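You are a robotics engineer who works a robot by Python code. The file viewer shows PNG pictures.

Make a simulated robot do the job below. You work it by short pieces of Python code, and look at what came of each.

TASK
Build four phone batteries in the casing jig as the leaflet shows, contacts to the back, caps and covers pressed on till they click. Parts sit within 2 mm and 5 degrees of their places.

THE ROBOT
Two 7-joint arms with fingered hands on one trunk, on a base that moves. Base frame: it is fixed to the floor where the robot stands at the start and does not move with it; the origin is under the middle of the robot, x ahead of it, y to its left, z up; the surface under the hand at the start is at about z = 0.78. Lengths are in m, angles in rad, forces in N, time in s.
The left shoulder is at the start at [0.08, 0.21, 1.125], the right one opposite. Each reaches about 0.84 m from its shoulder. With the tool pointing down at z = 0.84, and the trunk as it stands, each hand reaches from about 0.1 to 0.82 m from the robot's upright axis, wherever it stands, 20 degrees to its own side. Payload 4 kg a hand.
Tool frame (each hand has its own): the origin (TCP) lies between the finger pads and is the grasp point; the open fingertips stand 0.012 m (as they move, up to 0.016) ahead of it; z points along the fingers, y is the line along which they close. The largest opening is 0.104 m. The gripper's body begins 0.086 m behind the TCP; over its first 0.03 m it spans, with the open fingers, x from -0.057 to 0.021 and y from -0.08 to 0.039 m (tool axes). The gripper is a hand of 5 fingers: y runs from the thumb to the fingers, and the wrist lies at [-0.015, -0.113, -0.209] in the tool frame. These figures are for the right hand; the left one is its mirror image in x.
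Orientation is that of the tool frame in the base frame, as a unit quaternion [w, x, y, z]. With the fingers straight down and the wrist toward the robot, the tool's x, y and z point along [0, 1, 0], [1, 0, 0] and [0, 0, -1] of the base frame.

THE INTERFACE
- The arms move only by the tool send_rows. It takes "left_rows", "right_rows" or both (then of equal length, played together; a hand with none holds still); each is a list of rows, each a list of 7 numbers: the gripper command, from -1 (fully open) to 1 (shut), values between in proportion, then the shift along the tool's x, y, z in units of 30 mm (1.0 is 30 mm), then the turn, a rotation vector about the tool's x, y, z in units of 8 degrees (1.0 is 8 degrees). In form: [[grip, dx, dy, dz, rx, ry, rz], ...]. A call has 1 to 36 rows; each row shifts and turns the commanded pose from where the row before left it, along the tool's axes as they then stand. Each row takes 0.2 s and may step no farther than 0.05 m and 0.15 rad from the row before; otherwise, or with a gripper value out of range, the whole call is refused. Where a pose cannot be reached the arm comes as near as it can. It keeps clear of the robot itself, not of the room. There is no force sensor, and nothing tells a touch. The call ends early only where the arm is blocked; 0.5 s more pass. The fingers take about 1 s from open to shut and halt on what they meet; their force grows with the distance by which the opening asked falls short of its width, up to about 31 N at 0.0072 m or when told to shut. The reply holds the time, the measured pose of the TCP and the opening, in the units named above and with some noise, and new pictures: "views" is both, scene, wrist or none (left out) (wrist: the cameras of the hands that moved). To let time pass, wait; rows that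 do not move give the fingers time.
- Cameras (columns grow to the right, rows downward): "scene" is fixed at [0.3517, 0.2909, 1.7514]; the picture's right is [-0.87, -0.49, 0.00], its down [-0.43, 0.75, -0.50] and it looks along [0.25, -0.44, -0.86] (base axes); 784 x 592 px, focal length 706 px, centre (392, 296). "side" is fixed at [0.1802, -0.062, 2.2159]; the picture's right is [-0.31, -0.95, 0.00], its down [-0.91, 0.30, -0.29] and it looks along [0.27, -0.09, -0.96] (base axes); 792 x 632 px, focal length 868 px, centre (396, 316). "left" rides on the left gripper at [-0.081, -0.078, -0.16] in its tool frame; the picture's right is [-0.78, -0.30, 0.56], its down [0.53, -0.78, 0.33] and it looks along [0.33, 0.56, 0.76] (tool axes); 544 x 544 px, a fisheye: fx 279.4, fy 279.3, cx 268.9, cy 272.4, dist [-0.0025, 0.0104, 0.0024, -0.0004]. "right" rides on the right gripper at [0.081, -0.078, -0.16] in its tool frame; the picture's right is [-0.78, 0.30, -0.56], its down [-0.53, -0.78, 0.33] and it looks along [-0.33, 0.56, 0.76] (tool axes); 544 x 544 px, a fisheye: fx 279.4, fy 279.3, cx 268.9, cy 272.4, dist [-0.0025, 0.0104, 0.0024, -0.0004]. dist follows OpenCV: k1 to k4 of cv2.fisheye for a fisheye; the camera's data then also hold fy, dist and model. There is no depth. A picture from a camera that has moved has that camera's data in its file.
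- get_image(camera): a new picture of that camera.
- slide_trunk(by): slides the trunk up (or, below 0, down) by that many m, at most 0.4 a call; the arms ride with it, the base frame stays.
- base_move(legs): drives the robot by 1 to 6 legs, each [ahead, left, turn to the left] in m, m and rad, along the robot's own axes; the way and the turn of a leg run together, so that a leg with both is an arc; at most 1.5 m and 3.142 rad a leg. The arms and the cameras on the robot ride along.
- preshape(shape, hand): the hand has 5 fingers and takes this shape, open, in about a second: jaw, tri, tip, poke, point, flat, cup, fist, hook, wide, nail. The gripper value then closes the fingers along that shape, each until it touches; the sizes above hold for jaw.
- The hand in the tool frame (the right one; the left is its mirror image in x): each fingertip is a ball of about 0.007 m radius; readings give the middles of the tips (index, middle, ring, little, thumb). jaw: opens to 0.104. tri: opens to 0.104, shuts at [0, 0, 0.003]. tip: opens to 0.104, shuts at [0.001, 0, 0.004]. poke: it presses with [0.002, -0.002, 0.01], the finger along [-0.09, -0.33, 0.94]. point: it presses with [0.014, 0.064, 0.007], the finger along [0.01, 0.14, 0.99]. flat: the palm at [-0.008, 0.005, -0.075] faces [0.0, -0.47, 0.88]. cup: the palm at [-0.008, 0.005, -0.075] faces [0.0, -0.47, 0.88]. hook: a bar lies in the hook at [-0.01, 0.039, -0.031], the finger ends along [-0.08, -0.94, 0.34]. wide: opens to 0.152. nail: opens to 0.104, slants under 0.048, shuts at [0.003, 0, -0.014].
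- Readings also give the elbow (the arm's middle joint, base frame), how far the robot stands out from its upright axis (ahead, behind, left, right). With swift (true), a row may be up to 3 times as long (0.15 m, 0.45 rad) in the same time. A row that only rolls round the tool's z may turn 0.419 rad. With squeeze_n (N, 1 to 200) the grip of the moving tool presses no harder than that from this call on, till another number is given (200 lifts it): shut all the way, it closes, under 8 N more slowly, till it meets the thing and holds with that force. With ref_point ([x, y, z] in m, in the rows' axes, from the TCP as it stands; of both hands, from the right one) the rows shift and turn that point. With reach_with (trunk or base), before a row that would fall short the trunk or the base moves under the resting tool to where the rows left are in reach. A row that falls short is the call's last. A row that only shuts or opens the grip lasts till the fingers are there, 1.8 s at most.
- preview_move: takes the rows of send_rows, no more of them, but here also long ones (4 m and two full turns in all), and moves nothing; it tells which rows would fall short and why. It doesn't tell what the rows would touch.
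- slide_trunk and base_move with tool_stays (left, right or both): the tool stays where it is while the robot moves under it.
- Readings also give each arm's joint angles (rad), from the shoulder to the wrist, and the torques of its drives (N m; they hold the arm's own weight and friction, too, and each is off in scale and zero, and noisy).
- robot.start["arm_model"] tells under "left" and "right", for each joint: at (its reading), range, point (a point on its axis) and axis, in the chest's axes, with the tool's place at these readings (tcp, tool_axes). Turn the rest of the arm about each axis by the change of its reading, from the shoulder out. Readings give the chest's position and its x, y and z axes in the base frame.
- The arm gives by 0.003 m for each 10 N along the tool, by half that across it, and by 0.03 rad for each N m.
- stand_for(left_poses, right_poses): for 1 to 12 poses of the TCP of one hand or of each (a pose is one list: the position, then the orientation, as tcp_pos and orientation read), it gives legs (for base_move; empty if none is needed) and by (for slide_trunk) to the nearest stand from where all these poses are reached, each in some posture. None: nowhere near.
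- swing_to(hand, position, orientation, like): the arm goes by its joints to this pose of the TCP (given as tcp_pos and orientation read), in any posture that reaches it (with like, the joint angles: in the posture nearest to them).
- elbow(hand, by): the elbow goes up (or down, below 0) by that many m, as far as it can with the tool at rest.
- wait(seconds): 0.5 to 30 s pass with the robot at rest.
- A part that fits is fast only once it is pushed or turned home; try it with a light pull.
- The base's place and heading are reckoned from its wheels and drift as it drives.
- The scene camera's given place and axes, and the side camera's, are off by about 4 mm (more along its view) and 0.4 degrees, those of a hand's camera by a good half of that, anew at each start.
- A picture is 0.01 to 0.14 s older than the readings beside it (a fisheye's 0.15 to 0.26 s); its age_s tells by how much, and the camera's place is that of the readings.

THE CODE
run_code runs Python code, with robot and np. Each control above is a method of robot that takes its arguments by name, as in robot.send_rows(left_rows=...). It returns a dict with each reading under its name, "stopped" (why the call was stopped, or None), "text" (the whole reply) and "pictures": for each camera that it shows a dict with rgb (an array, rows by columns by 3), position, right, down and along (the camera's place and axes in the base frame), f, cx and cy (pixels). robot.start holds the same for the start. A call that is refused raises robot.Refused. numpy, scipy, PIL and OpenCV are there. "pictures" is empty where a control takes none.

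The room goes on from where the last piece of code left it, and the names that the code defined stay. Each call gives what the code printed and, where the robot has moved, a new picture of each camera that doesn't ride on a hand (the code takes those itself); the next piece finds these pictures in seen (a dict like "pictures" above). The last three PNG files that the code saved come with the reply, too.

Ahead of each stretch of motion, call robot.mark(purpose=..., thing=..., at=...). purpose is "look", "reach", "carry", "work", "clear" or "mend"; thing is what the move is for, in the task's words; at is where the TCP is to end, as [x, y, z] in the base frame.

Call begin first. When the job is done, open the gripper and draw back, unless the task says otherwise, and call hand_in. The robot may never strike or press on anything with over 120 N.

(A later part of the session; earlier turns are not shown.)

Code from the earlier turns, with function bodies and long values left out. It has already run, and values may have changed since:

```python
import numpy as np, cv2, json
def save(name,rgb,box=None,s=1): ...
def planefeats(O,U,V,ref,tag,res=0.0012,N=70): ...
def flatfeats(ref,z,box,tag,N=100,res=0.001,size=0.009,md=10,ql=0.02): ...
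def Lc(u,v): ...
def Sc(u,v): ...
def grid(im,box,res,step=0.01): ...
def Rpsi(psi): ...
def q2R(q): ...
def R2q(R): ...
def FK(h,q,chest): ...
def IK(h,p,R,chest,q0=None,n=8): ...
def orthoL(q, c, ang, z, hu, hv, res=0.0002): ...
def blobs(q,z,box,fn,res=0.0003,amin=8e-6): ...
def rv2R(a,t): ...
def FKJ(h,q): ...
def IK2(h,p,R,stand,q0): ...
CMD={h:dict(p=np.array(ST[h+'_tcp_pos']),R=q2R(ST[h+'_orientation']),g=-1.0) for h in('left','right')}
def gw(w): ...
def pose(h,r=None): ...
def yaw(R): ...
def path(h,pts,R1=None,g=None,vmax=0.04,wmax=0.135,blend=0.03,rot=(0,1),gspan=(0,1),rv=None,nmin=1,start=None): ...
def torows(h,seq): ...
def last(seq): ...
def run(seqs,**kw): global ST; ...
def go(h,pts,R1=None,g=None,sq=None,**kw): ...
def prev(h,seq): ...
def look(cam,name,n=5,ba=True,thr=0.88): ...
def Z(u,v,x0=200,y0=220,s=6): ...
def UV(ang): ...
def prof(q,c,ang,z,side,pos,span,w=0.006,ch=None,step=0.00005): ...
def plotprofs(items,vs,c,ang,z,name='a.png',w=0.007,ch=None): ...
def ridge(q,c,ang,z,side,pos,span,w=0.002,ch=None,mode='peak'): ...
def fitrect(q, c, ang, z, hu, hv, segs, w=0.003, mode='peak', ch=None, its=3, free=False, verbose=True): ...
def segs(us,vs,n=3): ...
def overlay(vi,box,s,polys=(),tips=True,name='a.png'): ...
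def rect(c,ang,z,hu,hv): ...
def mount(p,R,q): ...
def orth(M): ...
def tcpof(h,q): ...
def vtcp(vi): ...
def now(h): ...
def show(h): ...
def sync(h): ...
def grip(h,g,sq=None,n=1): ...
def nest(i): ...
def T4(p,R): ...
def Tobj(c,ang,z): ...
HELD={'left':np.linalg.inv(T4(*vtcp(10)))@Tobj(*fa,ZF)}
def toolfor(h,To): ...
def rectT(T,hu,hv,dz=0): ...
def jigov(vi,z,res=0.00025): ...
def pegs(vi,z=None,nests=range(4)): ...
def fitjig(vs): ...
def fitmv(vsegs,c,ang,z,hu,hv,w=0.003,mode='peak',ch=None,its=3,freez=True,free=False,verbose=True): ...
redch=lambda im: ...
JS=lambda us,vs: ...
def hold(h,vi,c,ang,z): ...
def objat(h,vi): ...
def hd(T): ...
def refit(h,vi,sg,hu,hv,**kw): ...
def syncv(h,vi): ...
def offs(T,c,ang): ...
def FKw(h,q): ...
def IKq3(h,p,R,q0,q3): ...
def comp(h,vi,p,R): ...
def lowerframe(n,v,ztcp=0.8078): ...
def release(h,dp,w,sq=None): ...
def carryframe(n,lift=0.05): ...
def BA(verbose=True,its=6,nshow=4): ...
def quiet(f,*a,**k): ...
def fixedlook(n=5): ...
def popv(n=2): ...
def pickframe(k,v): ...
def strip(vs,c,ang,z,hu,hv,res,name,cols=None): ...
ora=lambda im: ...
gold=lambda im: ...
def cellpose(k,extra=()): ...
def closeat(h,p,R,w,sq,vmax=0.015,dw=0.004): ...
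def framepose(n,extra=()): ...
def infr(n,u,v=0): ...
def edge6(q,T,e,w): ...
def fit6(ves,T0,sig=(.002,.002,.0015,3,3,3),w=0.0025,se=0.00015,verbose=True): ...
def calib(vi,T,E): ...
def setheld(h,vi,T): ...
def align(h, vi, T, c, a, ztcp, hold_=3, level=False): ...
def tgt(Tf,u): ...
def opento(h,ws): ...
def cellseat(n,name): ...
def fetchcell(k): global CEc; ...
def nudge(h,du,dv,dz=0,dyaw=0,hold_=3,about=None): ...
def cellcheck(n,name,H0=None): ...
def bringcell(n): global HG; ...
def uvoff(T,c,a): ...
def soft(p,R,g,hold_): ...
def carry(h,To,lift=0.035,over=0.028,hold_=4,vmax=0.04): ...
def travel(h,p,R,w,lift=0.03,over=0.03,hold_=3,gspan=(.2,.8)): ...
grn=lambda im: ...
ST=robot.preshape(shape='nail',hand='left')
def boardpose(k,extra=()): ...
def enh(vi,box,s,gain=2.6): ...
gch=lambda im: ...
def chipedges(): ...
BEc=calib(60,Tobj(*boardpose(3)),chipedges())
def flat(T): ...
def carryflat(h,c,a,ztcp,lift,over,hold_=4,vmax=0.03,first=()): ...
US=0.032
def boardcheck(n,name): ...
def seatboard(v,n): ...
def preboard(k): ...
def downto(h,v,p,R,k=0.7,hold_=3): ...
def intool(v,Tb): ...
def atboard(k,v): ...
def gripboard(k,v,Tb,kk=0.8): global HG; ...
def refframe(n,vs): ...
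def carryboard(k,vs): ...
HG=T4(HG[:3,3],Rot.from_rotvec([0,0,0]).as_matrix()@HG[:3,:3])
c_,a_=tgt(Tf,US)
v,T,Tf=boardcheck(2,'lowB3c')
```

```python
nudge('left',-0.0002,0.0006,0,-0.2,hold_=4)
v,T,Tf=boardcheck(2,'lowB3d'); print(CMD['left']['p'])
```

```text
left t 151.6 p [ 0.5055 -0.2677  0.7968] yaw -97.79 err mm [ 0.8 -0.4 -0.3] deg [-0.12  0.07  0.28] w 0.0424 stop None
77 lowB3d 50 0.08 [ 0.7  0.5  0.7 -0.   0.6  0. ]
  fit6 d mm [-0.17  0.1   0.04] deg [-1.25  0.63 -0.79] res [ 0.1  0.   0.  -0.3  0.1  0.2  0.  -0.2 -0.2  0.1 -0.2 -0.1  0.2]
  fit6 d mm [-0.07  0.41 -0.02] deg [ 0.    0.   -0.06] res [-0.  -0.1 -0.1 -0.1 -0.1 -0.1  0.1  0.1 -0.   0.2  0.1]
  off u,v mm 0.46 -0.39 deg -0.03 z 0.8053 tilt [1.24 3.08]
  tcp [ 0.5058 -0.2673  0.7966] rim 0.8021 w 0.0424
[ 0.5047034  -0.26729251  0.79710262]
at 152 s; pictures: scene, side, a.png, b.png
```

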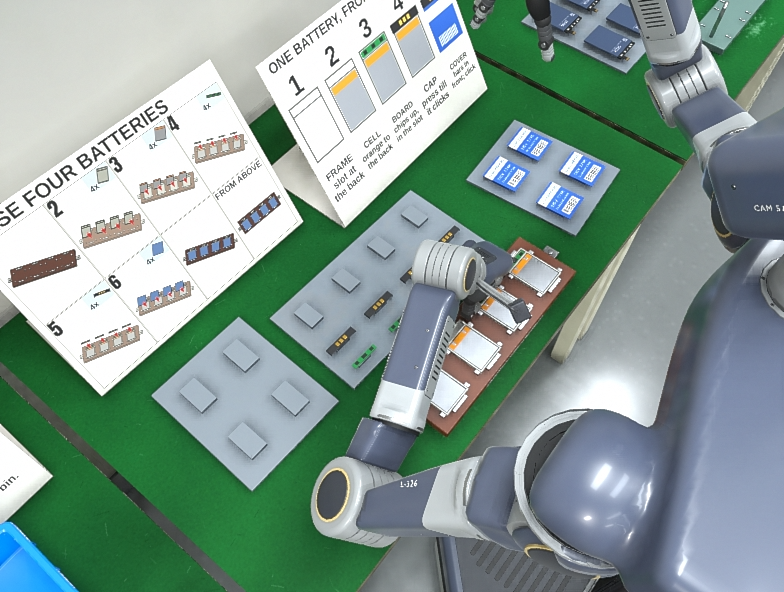

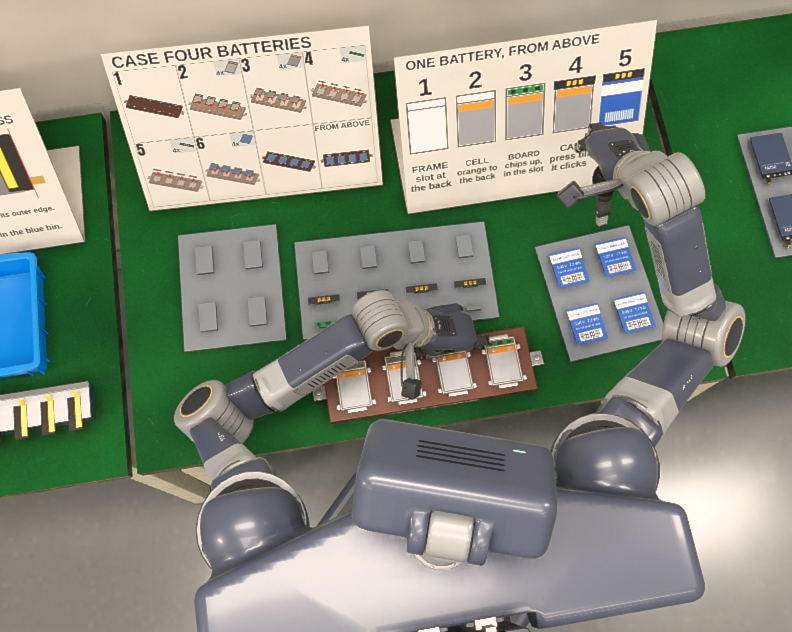

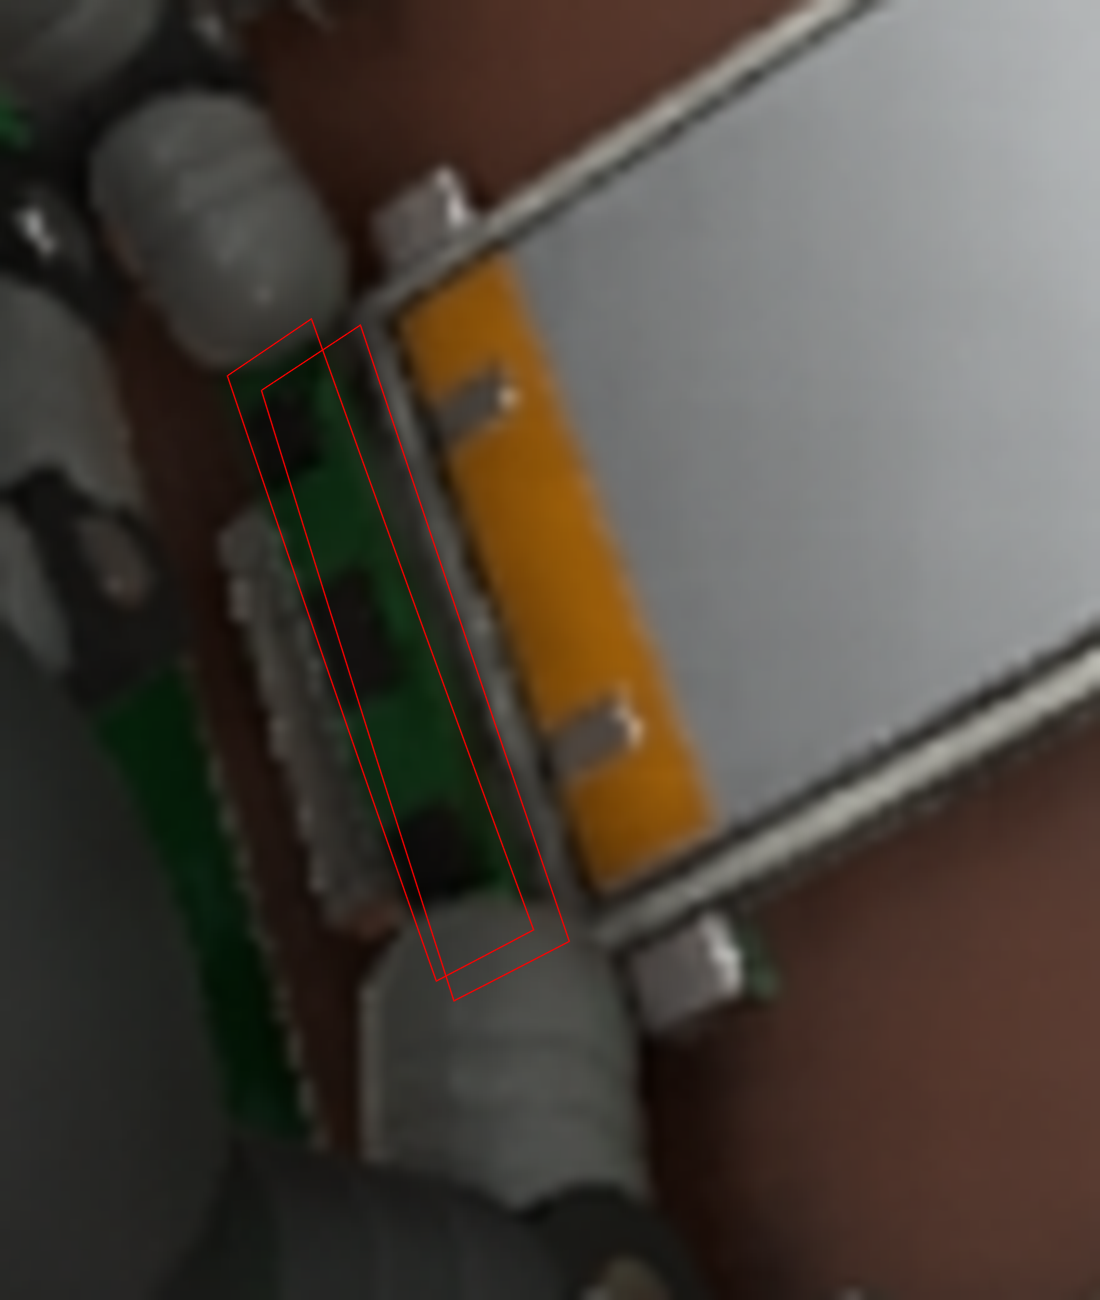

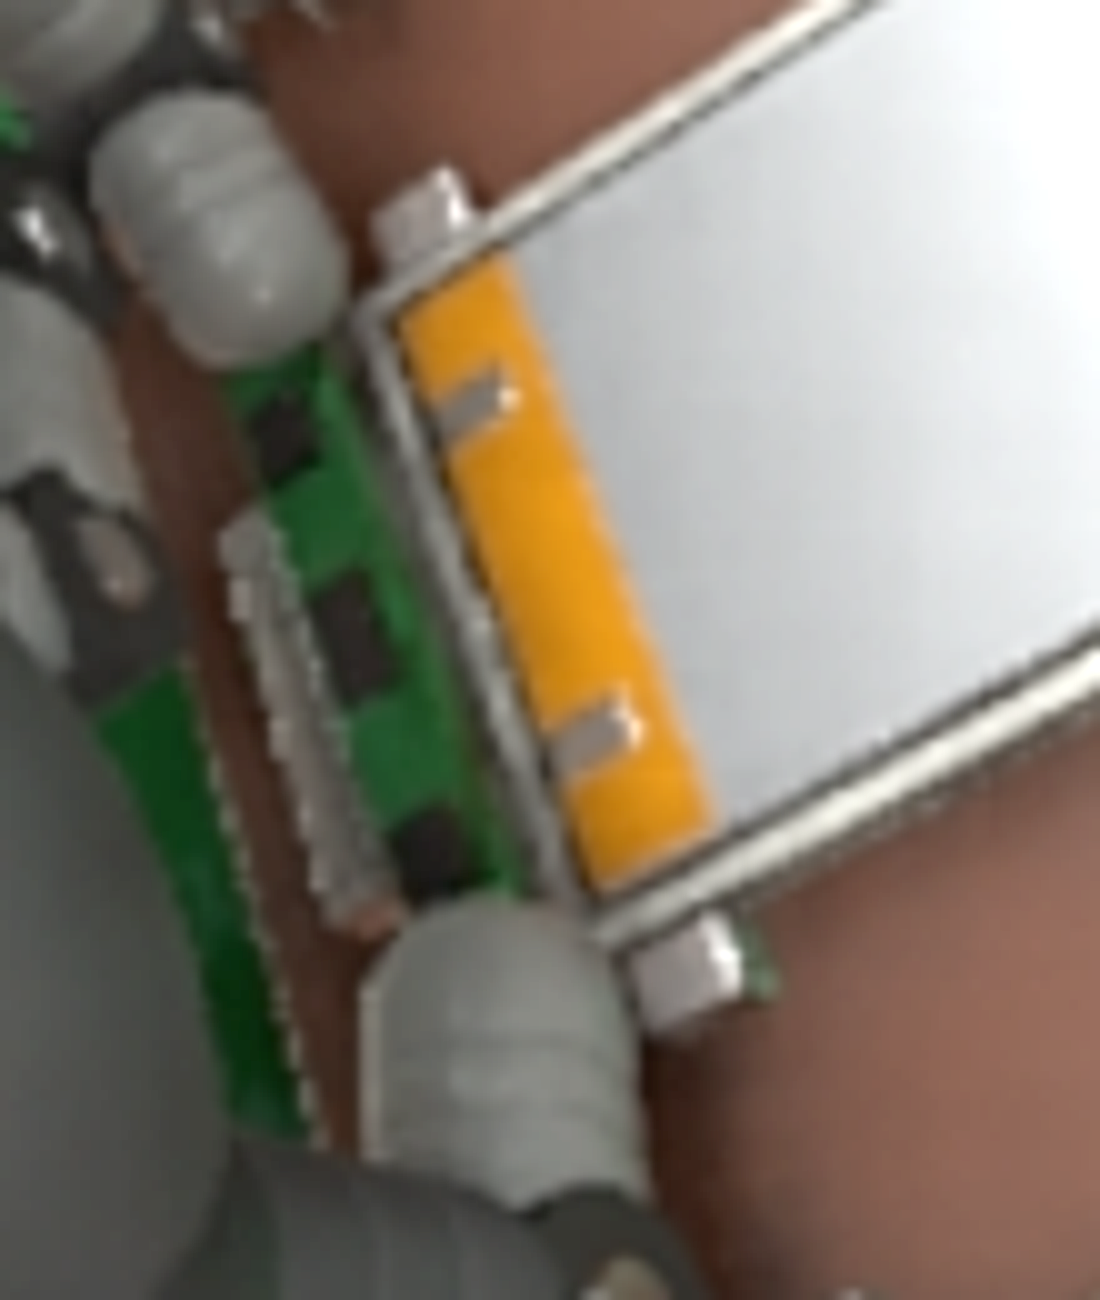

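```python
def relboard(k):
    robot.mark(purpose='clear',thing='board %d'%(k+1),at=[float(x) for x in CMD['left']['p']])
    opento('left',[0.049,0.049,0.049])
    v=look('left','relB%d'%(k+1)); seatboard(v,k)
    save('b.png',enh(v,(225,255,335,385),8,1.8)); return v
v=relboard(2)
```

```text
left t 153.1 p [ 0.5055 -0.2677  0.7968] yaw -97.79 err mm [ 0.8 -0.4 -0.3] deg [-0.12  0.07  0.28] w 0.0494 stop None
78 relB3 50 0.08 [ 0.6  0.4  0.7 -0.   0.6  0.1]
  fit6 d mm [-0.19 -0.37  0.2 ] deg [-0.19  0.5   0.34] res [-0.1 -0.   0.1 -0.1 -0.2  0.1 -0.1  0. ]
  off u,v mm -0.19 -0.37 deg 0.34 z 0.7983 tilt [0.52 0.11]
at 153 s; pictures: scene, side, b.png
```

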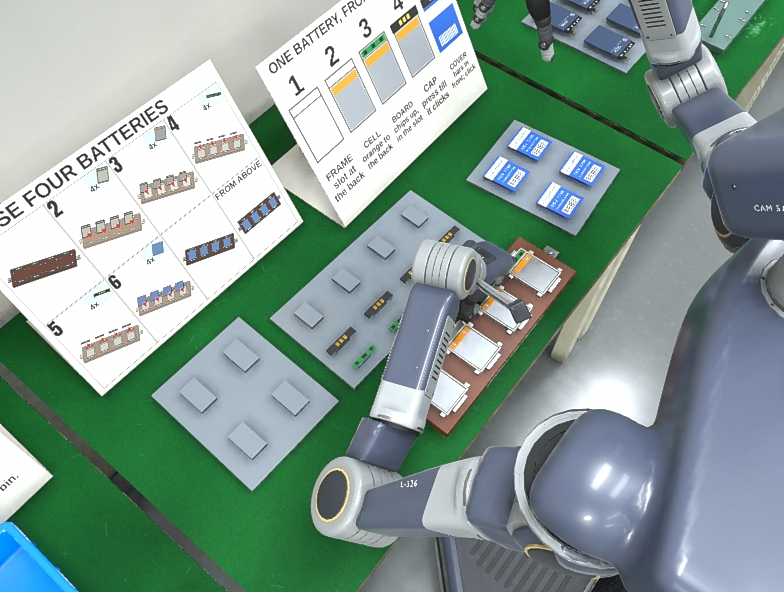

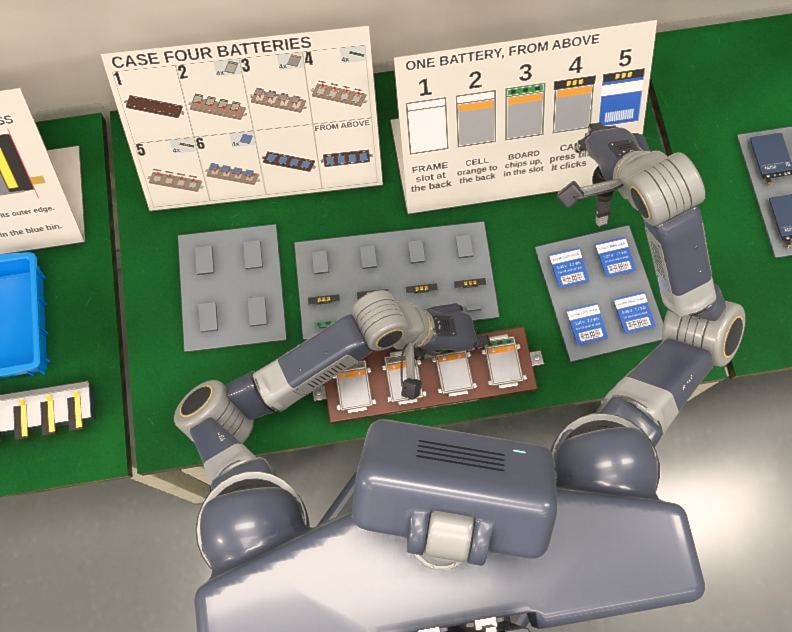

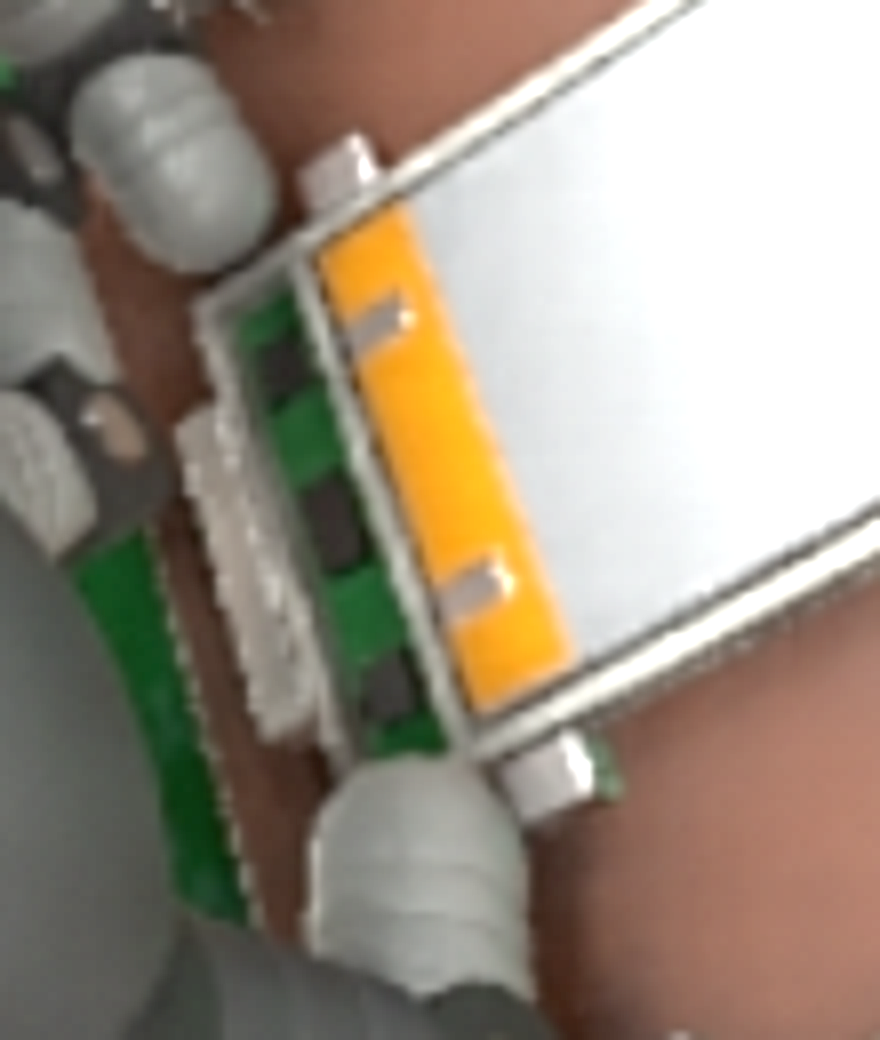

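```python
def reachboard(k,extra=()):
    c,a,z=boardpose(k,extra); U,V=UV(a); R=Rpsi(a-90); p=np.r_[c,0.7872]+0.0006*V-0.0007*U
    robot.mark(purpose='reach',thing='board %d'%(k+1),at=[float(x) for x in p])
    p0=CMD['left']['p']; g=gw(0.056)
    seq=path('left',[p0+[0,0,0.028],p+[0,0,0.04],p+[0,0,.016]],R,g,blend=0.02,rot=(.1,.85),gspan=(.2,.8))
    seq+=[(p+[0,0,z_],R,g) for z_ in (0.0125,0.009,0.0055,0.0025,0.0008,0,0,0,0,0)]
    run({'left':seq})
    v=look('left','atB%d'%(k+1)); Tb=fit6([(v,BEc)],Tobj(c,a,z),sig=(.001,.001,.0001,.1,.1,.5),se=0.0001); intool(v,Tb)
    overlay(v,(225,255,335,385),8,[rectT(Tb,.004,.0235)]); return v,Tb
v,Tb=reachboard(1,extra=(69,73,76))
```

```text
left t 156.7 p [ 0.602  -0.1651  0.7874] yaw -101.54 err mm [1.8 1.7 0.2] deg [-0.05  0.05  0.19] w 0.0554 stop None
79 atB2 68 0.09 [ 1.9  0.7 -0.3 -0.4 -0.3  0.2]
  fit6 d mm [ 0.02 -0.17 -0.01] deg [-0.01  0.02  0.37] res [ 0.   0.  -0.   0.  -0.  -0.   0.1 -0.   0.1 -0.   0.1 -0.3  0.1]
  in tool mm [-0.68  2.14 -7.86] yaw 0.23 tcp [ 0.6018 -0.1658  0.7875] w 0.0554
at 157 s; pictures: scene, side, a.png
```

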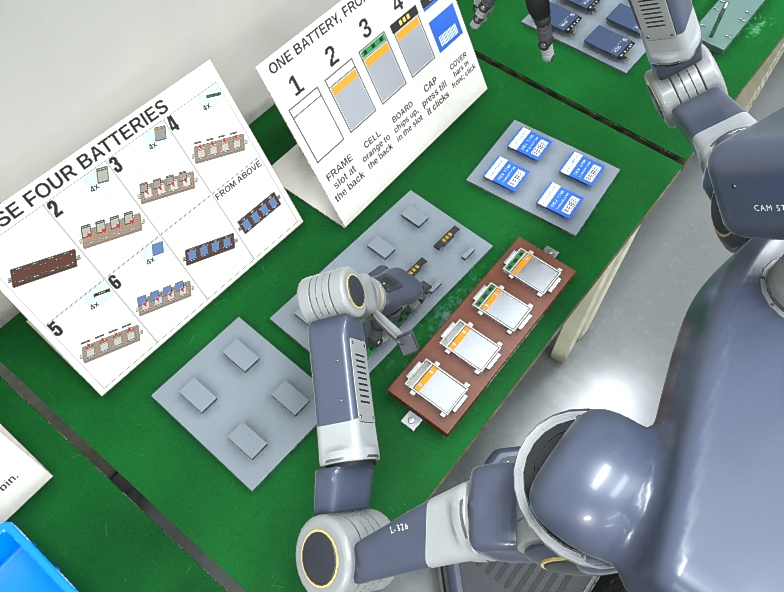

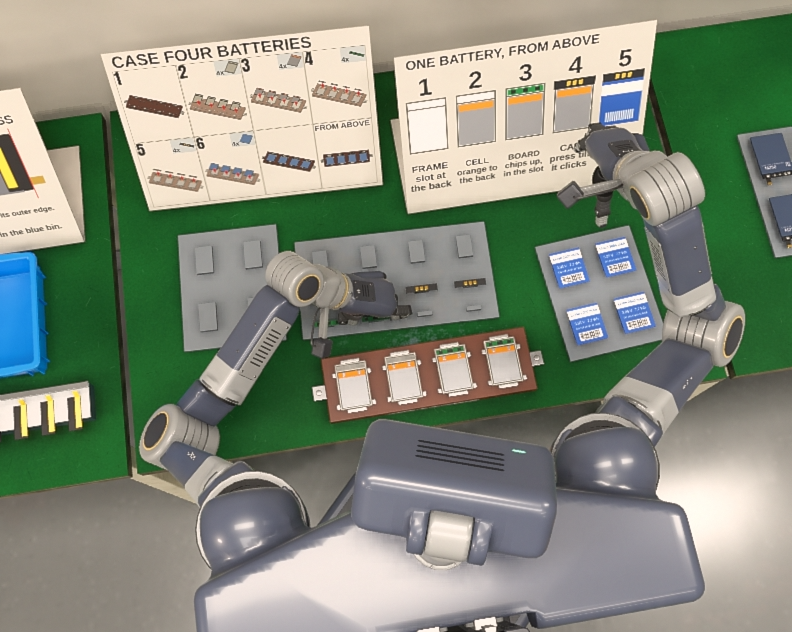

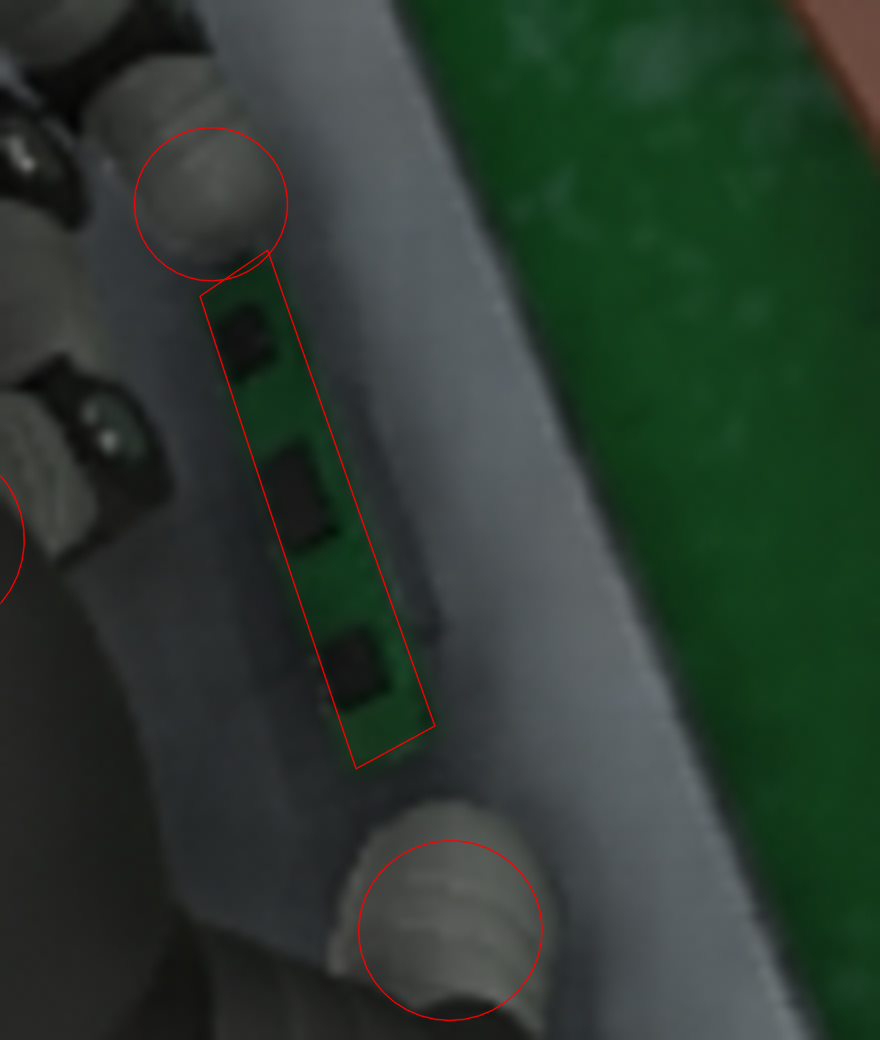

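```python
def shiftT(Tb): return Tb@T4([-0.0001,0.0012,0],np.eye(3))
def gripboard(k,v,Tb,kk=0.9):
    global HG
    pm,Rm=vtcp(v); d=np.r_[shiftT(Tb)[:2,3],0.7866]-pm; c=CMD['left']; p=c['p']+kk*d; R=c['R']
    run({'left':[(p,R,gw(0.055)),(p,R,gw(0.051)),(p,R,gw(0.047)),(p,R,gw(0.042)),(p,R,gw(0.036)),(p,R,gw(0.036)),(p,R,gw(0.036)),(p,R,gw(0.036))]},squeeze_n=3)
    v=look('left','gripB%d'%(k+1)); T=fit6([(v,BEc)],Tb,sig=(.0008,.0015,.0001,.5,.5,1),se=0.0001); HG=intool(v,T); HELD['left']=HG
    print(ST['left_fingertips'][0],ST['left_fingertips'][4])
    overlay(v,(225,255,335,385),8,[rectT(T,.004,.0235)]); return v
v=gripboard(1,v,Tb)
```

```text
left t 159.0 p [ 0.5999 -0.1667  0.7871] yaw -101.62 err mm [0.6 0.8 0.8] deg [-0.13  0.15  0.12] w 0.0431 stop None
80 gripB2 67 0.08 [-0.8  0.1 -0.1 -0.1  0.7  0.5]
  fit6 d mm [-0.16 -0.64 -0.04] deg [ 1.25  0.32 -0.84] res [-0.3 -0.   0.1  0.   0.1  0.1  0.1 -0.  -0.  -0.  -0.2 -0.1  0.1]
  in tool mm [ 0.13  1.91 -8.81] yaw -0.62 tcp [ 0.6007 -0.1665  0.7865] w 0.0431
[-0.0024, 0.0297, -0.0143] [-0.0016, -0.0291, -0.0147]
at 159 s; pictures: scene, side, a.png
```

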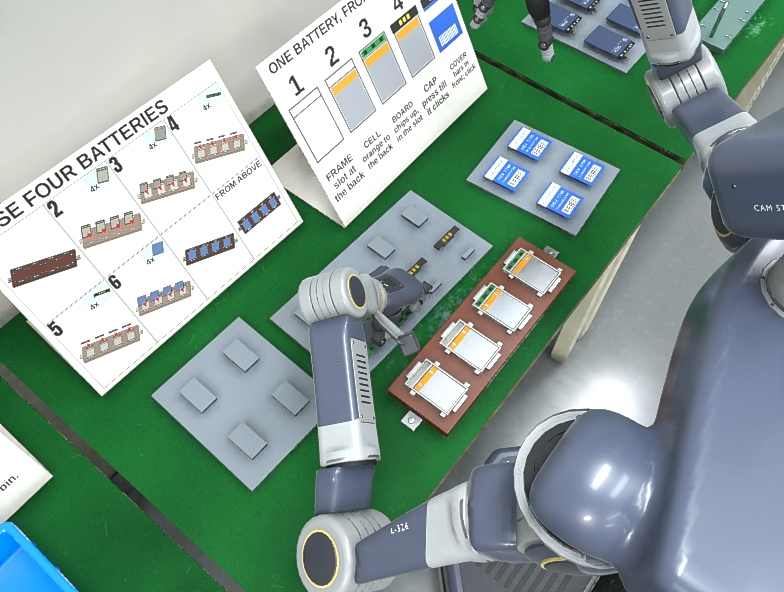

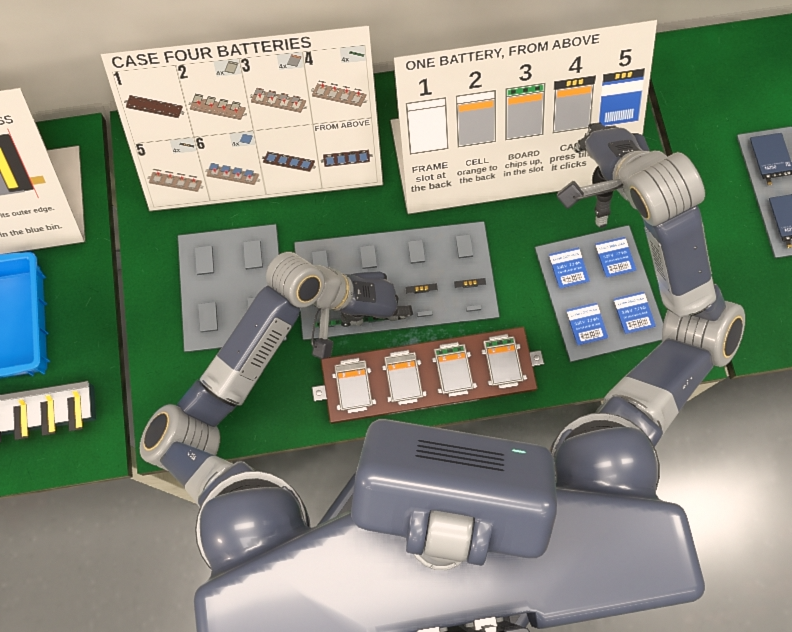

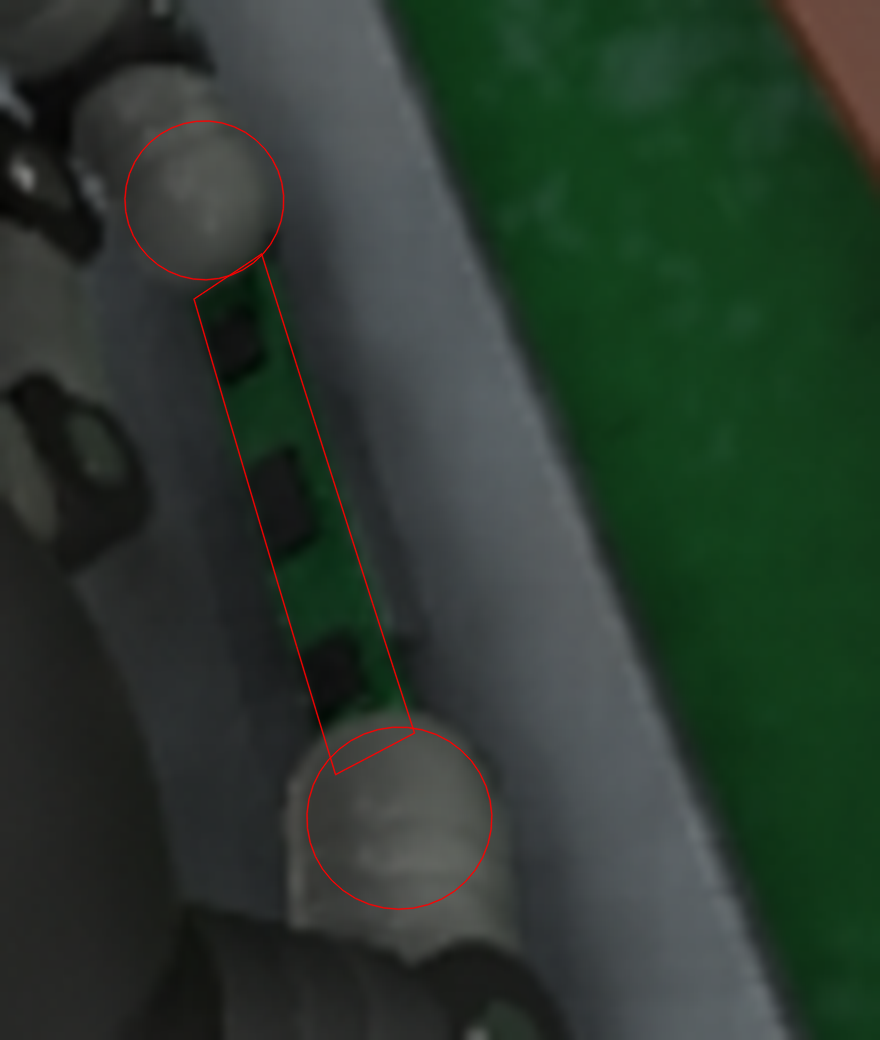

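```python
def carryboard(k,vs):
    refframe(k,vs); c,a,z=infr(k,US)
    robot.mark(purpose='carry',thing='board %d'%(k+1),at=[float(c[0]),float(c[1]),0.798])
    carryflat('left',c-np.array([0.0009,0.0007]),a,0.7985,0.032,0.022,hold_=7,first=(0.001,0.0025,0.0045))
    r=boardcheck(k,'hovB%d'%(k+1)); print('cmd',CMD['left']['p'].round(4)); return r
v,T,Tf=carryboard(1,(73,76,78,79,80))
```

```text
fit6 d mm [-0.48  0.83 -0.21] deg [-0.  -0.  -0.2] res [-0.2 -0.3 -0.3 -0.4 -0.2 -0.2 -0.  -0.  -0.1  0.   0.1 -0.1 -0.2 -0.2 -0.4 -0.1 -0.1 -0.  -0.1 -0.1  0.1  0.1 -0.1 -0.1 -0.2 -0.4 -0.1 -0.1 -0.1 -0.1 -0.1  0.   0.  -0.   0.   0.   0.2  0.3  0.3
  0.2  0.2  0.2  0.4  0.4 -0.  -0.1 -0.   0.1  0.1  0.1  0.1  0.   0.   0.3  0.3]
1 (array([ 0.48727532, -0.17926098]), np.float64(-9.21547008289499), np.float64(0.8021112903378094))
left t 162.7 p [ 0.5172 -0.1829  0.7975] yaw -98.75 err mm [-1.   0.3 -1. ] deg [ 0.04  0.06 -0.16] w 0.0428 stop None
81 hovB2 72 0.12 [-0.5 -0.3 -0.3 -0.8 -0.2  0.9]
  fit6 d mm [ 0.    0.21 -0.63] deg [ 4.04 -0.02  0.41] res [ 1.  -0.   0.  -0.1 -0.2 -0.3  0.1  0.1  0.2  0.1 -0.1 -0.2  0.1]
  fit6 d mm [-0.41 -0.2  -0.02] deg [0.   0.   0.03] res [-0.  -0.2 -0.1 -0.  -0.  -0.1  0.1  0.1  0.1  0.1  0.1]
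  off u,v mm -0.45 -1.05 deg 0.25 z 0.8055 tilt [-0.61 -5.4 ]
  tcp [ 0.5179 -0.1838  0.7973] rim 0.8021 w 0.0428
cmd [ 0.5181 -0.1832  0.7985]
at 163 s; pictures: scene, side, a.png, b.png
```

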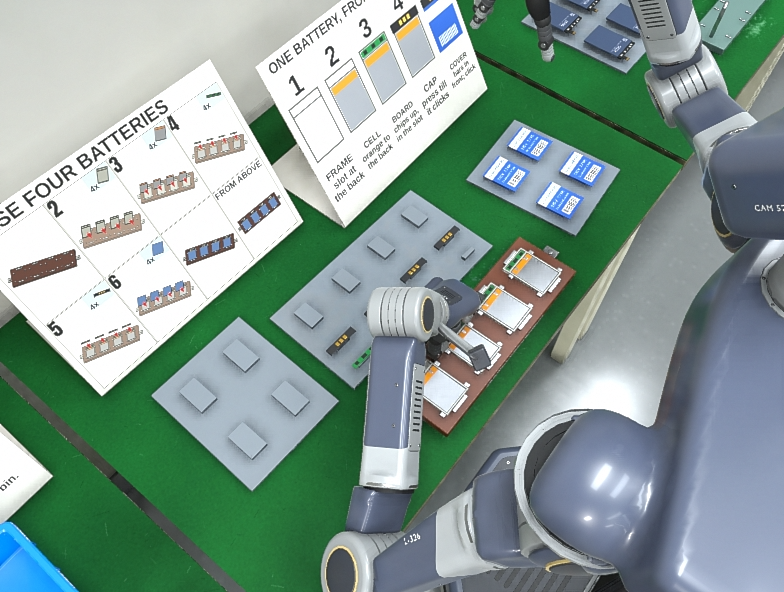

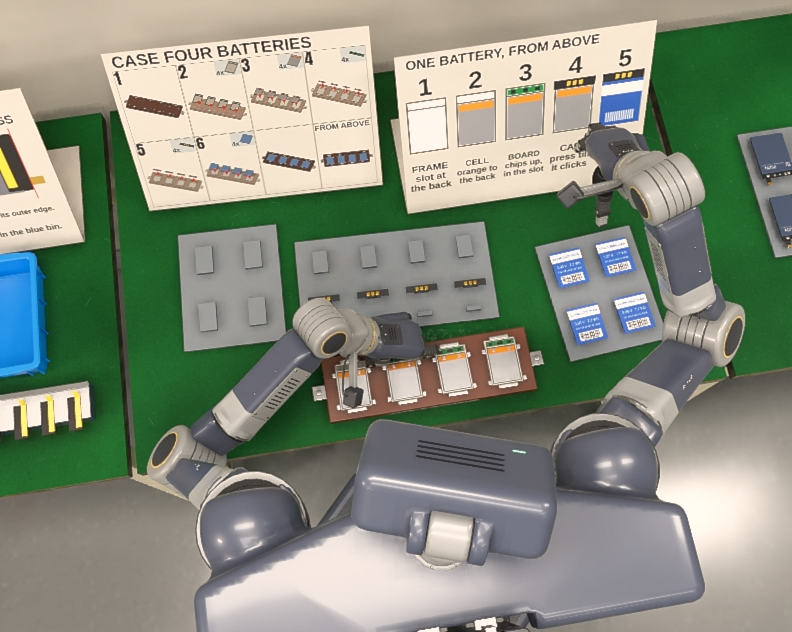

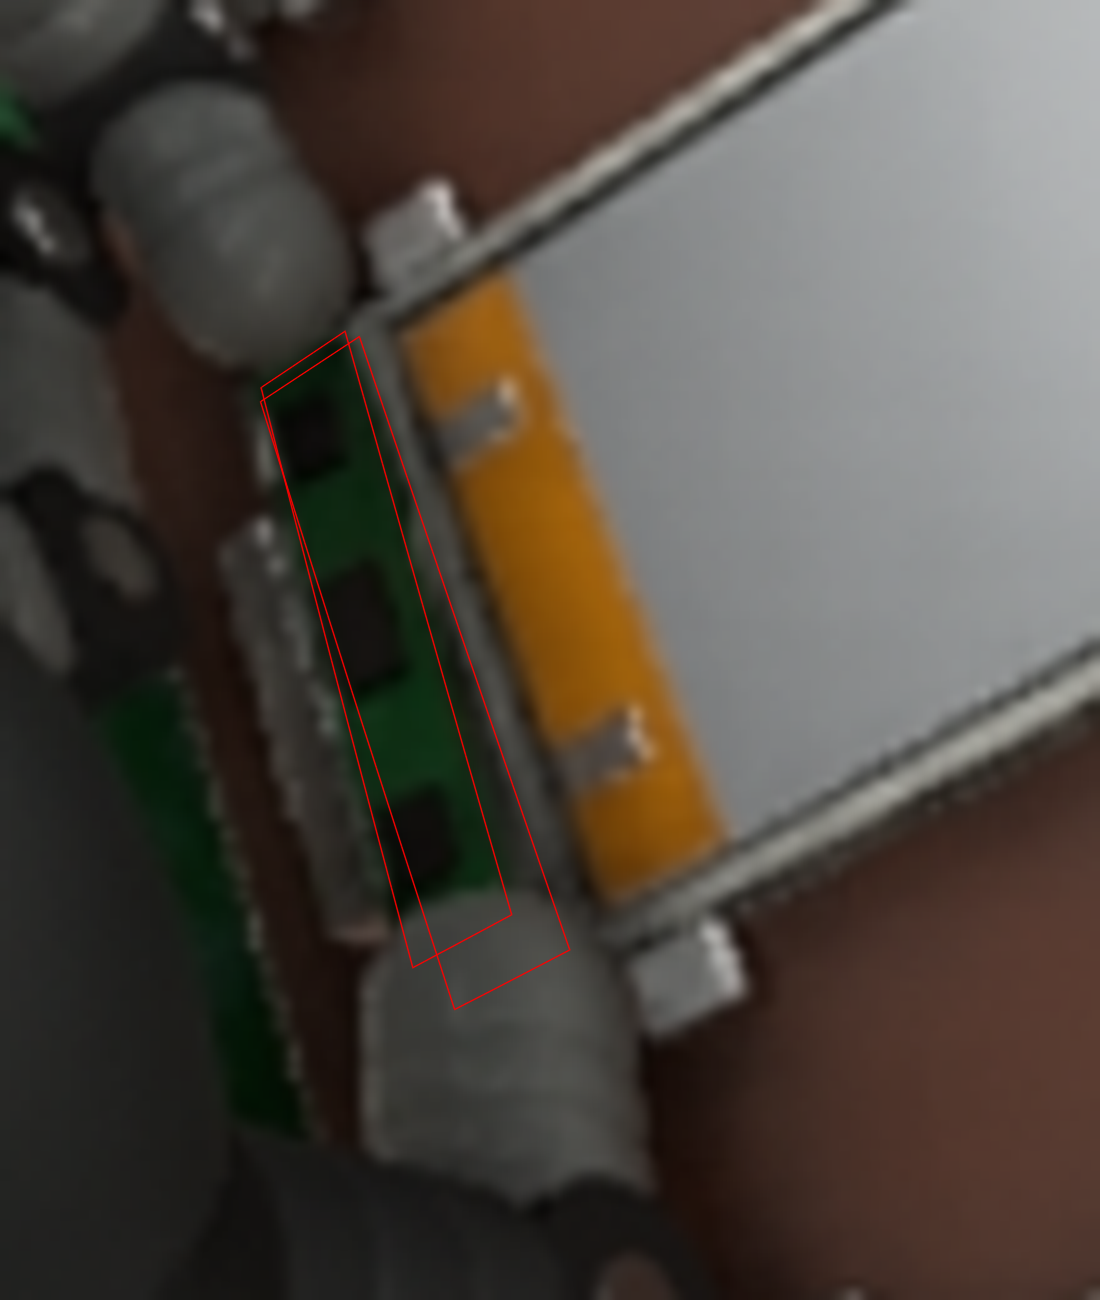

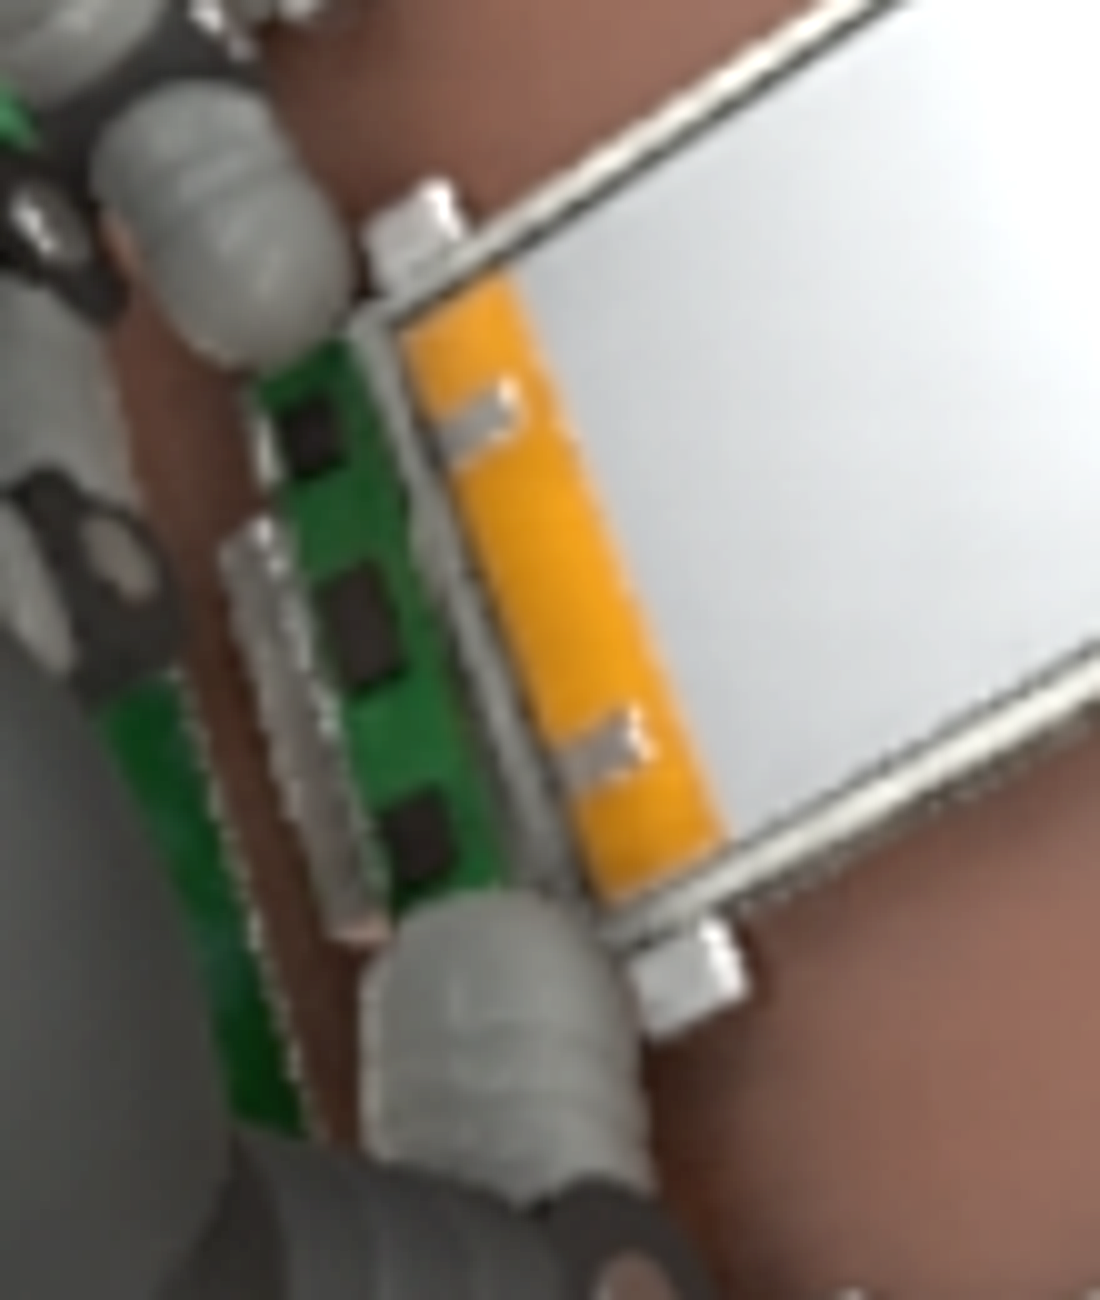

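```python
nudge('left',0.0002,0.0010,0,0,hold_=5)
v,T,Tf=boardcheck(1,'lowB2'); print(CMD['left']['p'])
```

```text
left t 163.8 p [ 0.5195 -0.1823  0.7986] yaw -98.76 err mm [ 1.  -0.1  0.1] deg [-0.02  0.09 -0.16] w 0.0428 stop None
82 lowB2 71 0.1 [-1.3  0.2  0.1  0.9 -0.5  0.4]
  fit6 d mm [-0.05  0.14 -0.63] deg [ 3.71 -0.44 -0.08] res [ 0.1 -0.  -0.   0.  -0.1 -0.2  0.2 -0.1  0.4  0.2 -0.  -0.2 -0. ]
  fit6 d mm [-0.29 -0.25 -0.02] deg [0.   0.   0.06] res [-0.  -0.2 -0.1 -0.1 -0.1 -0.1  0.   0.1  0.   0.1  0.1]
  off u,v mm -0.09 0.5 deg -0.29 z 0.8061 tilt [-0.97 -5.  ]
  tcp [ 0.5187 -0.1823  0.7979] rim 0.8021 w 0.0428
[ 0.51847312 -0.18222018  0.7985    ]
at 164 s; pictures: scene, side, a.png, b.png
```

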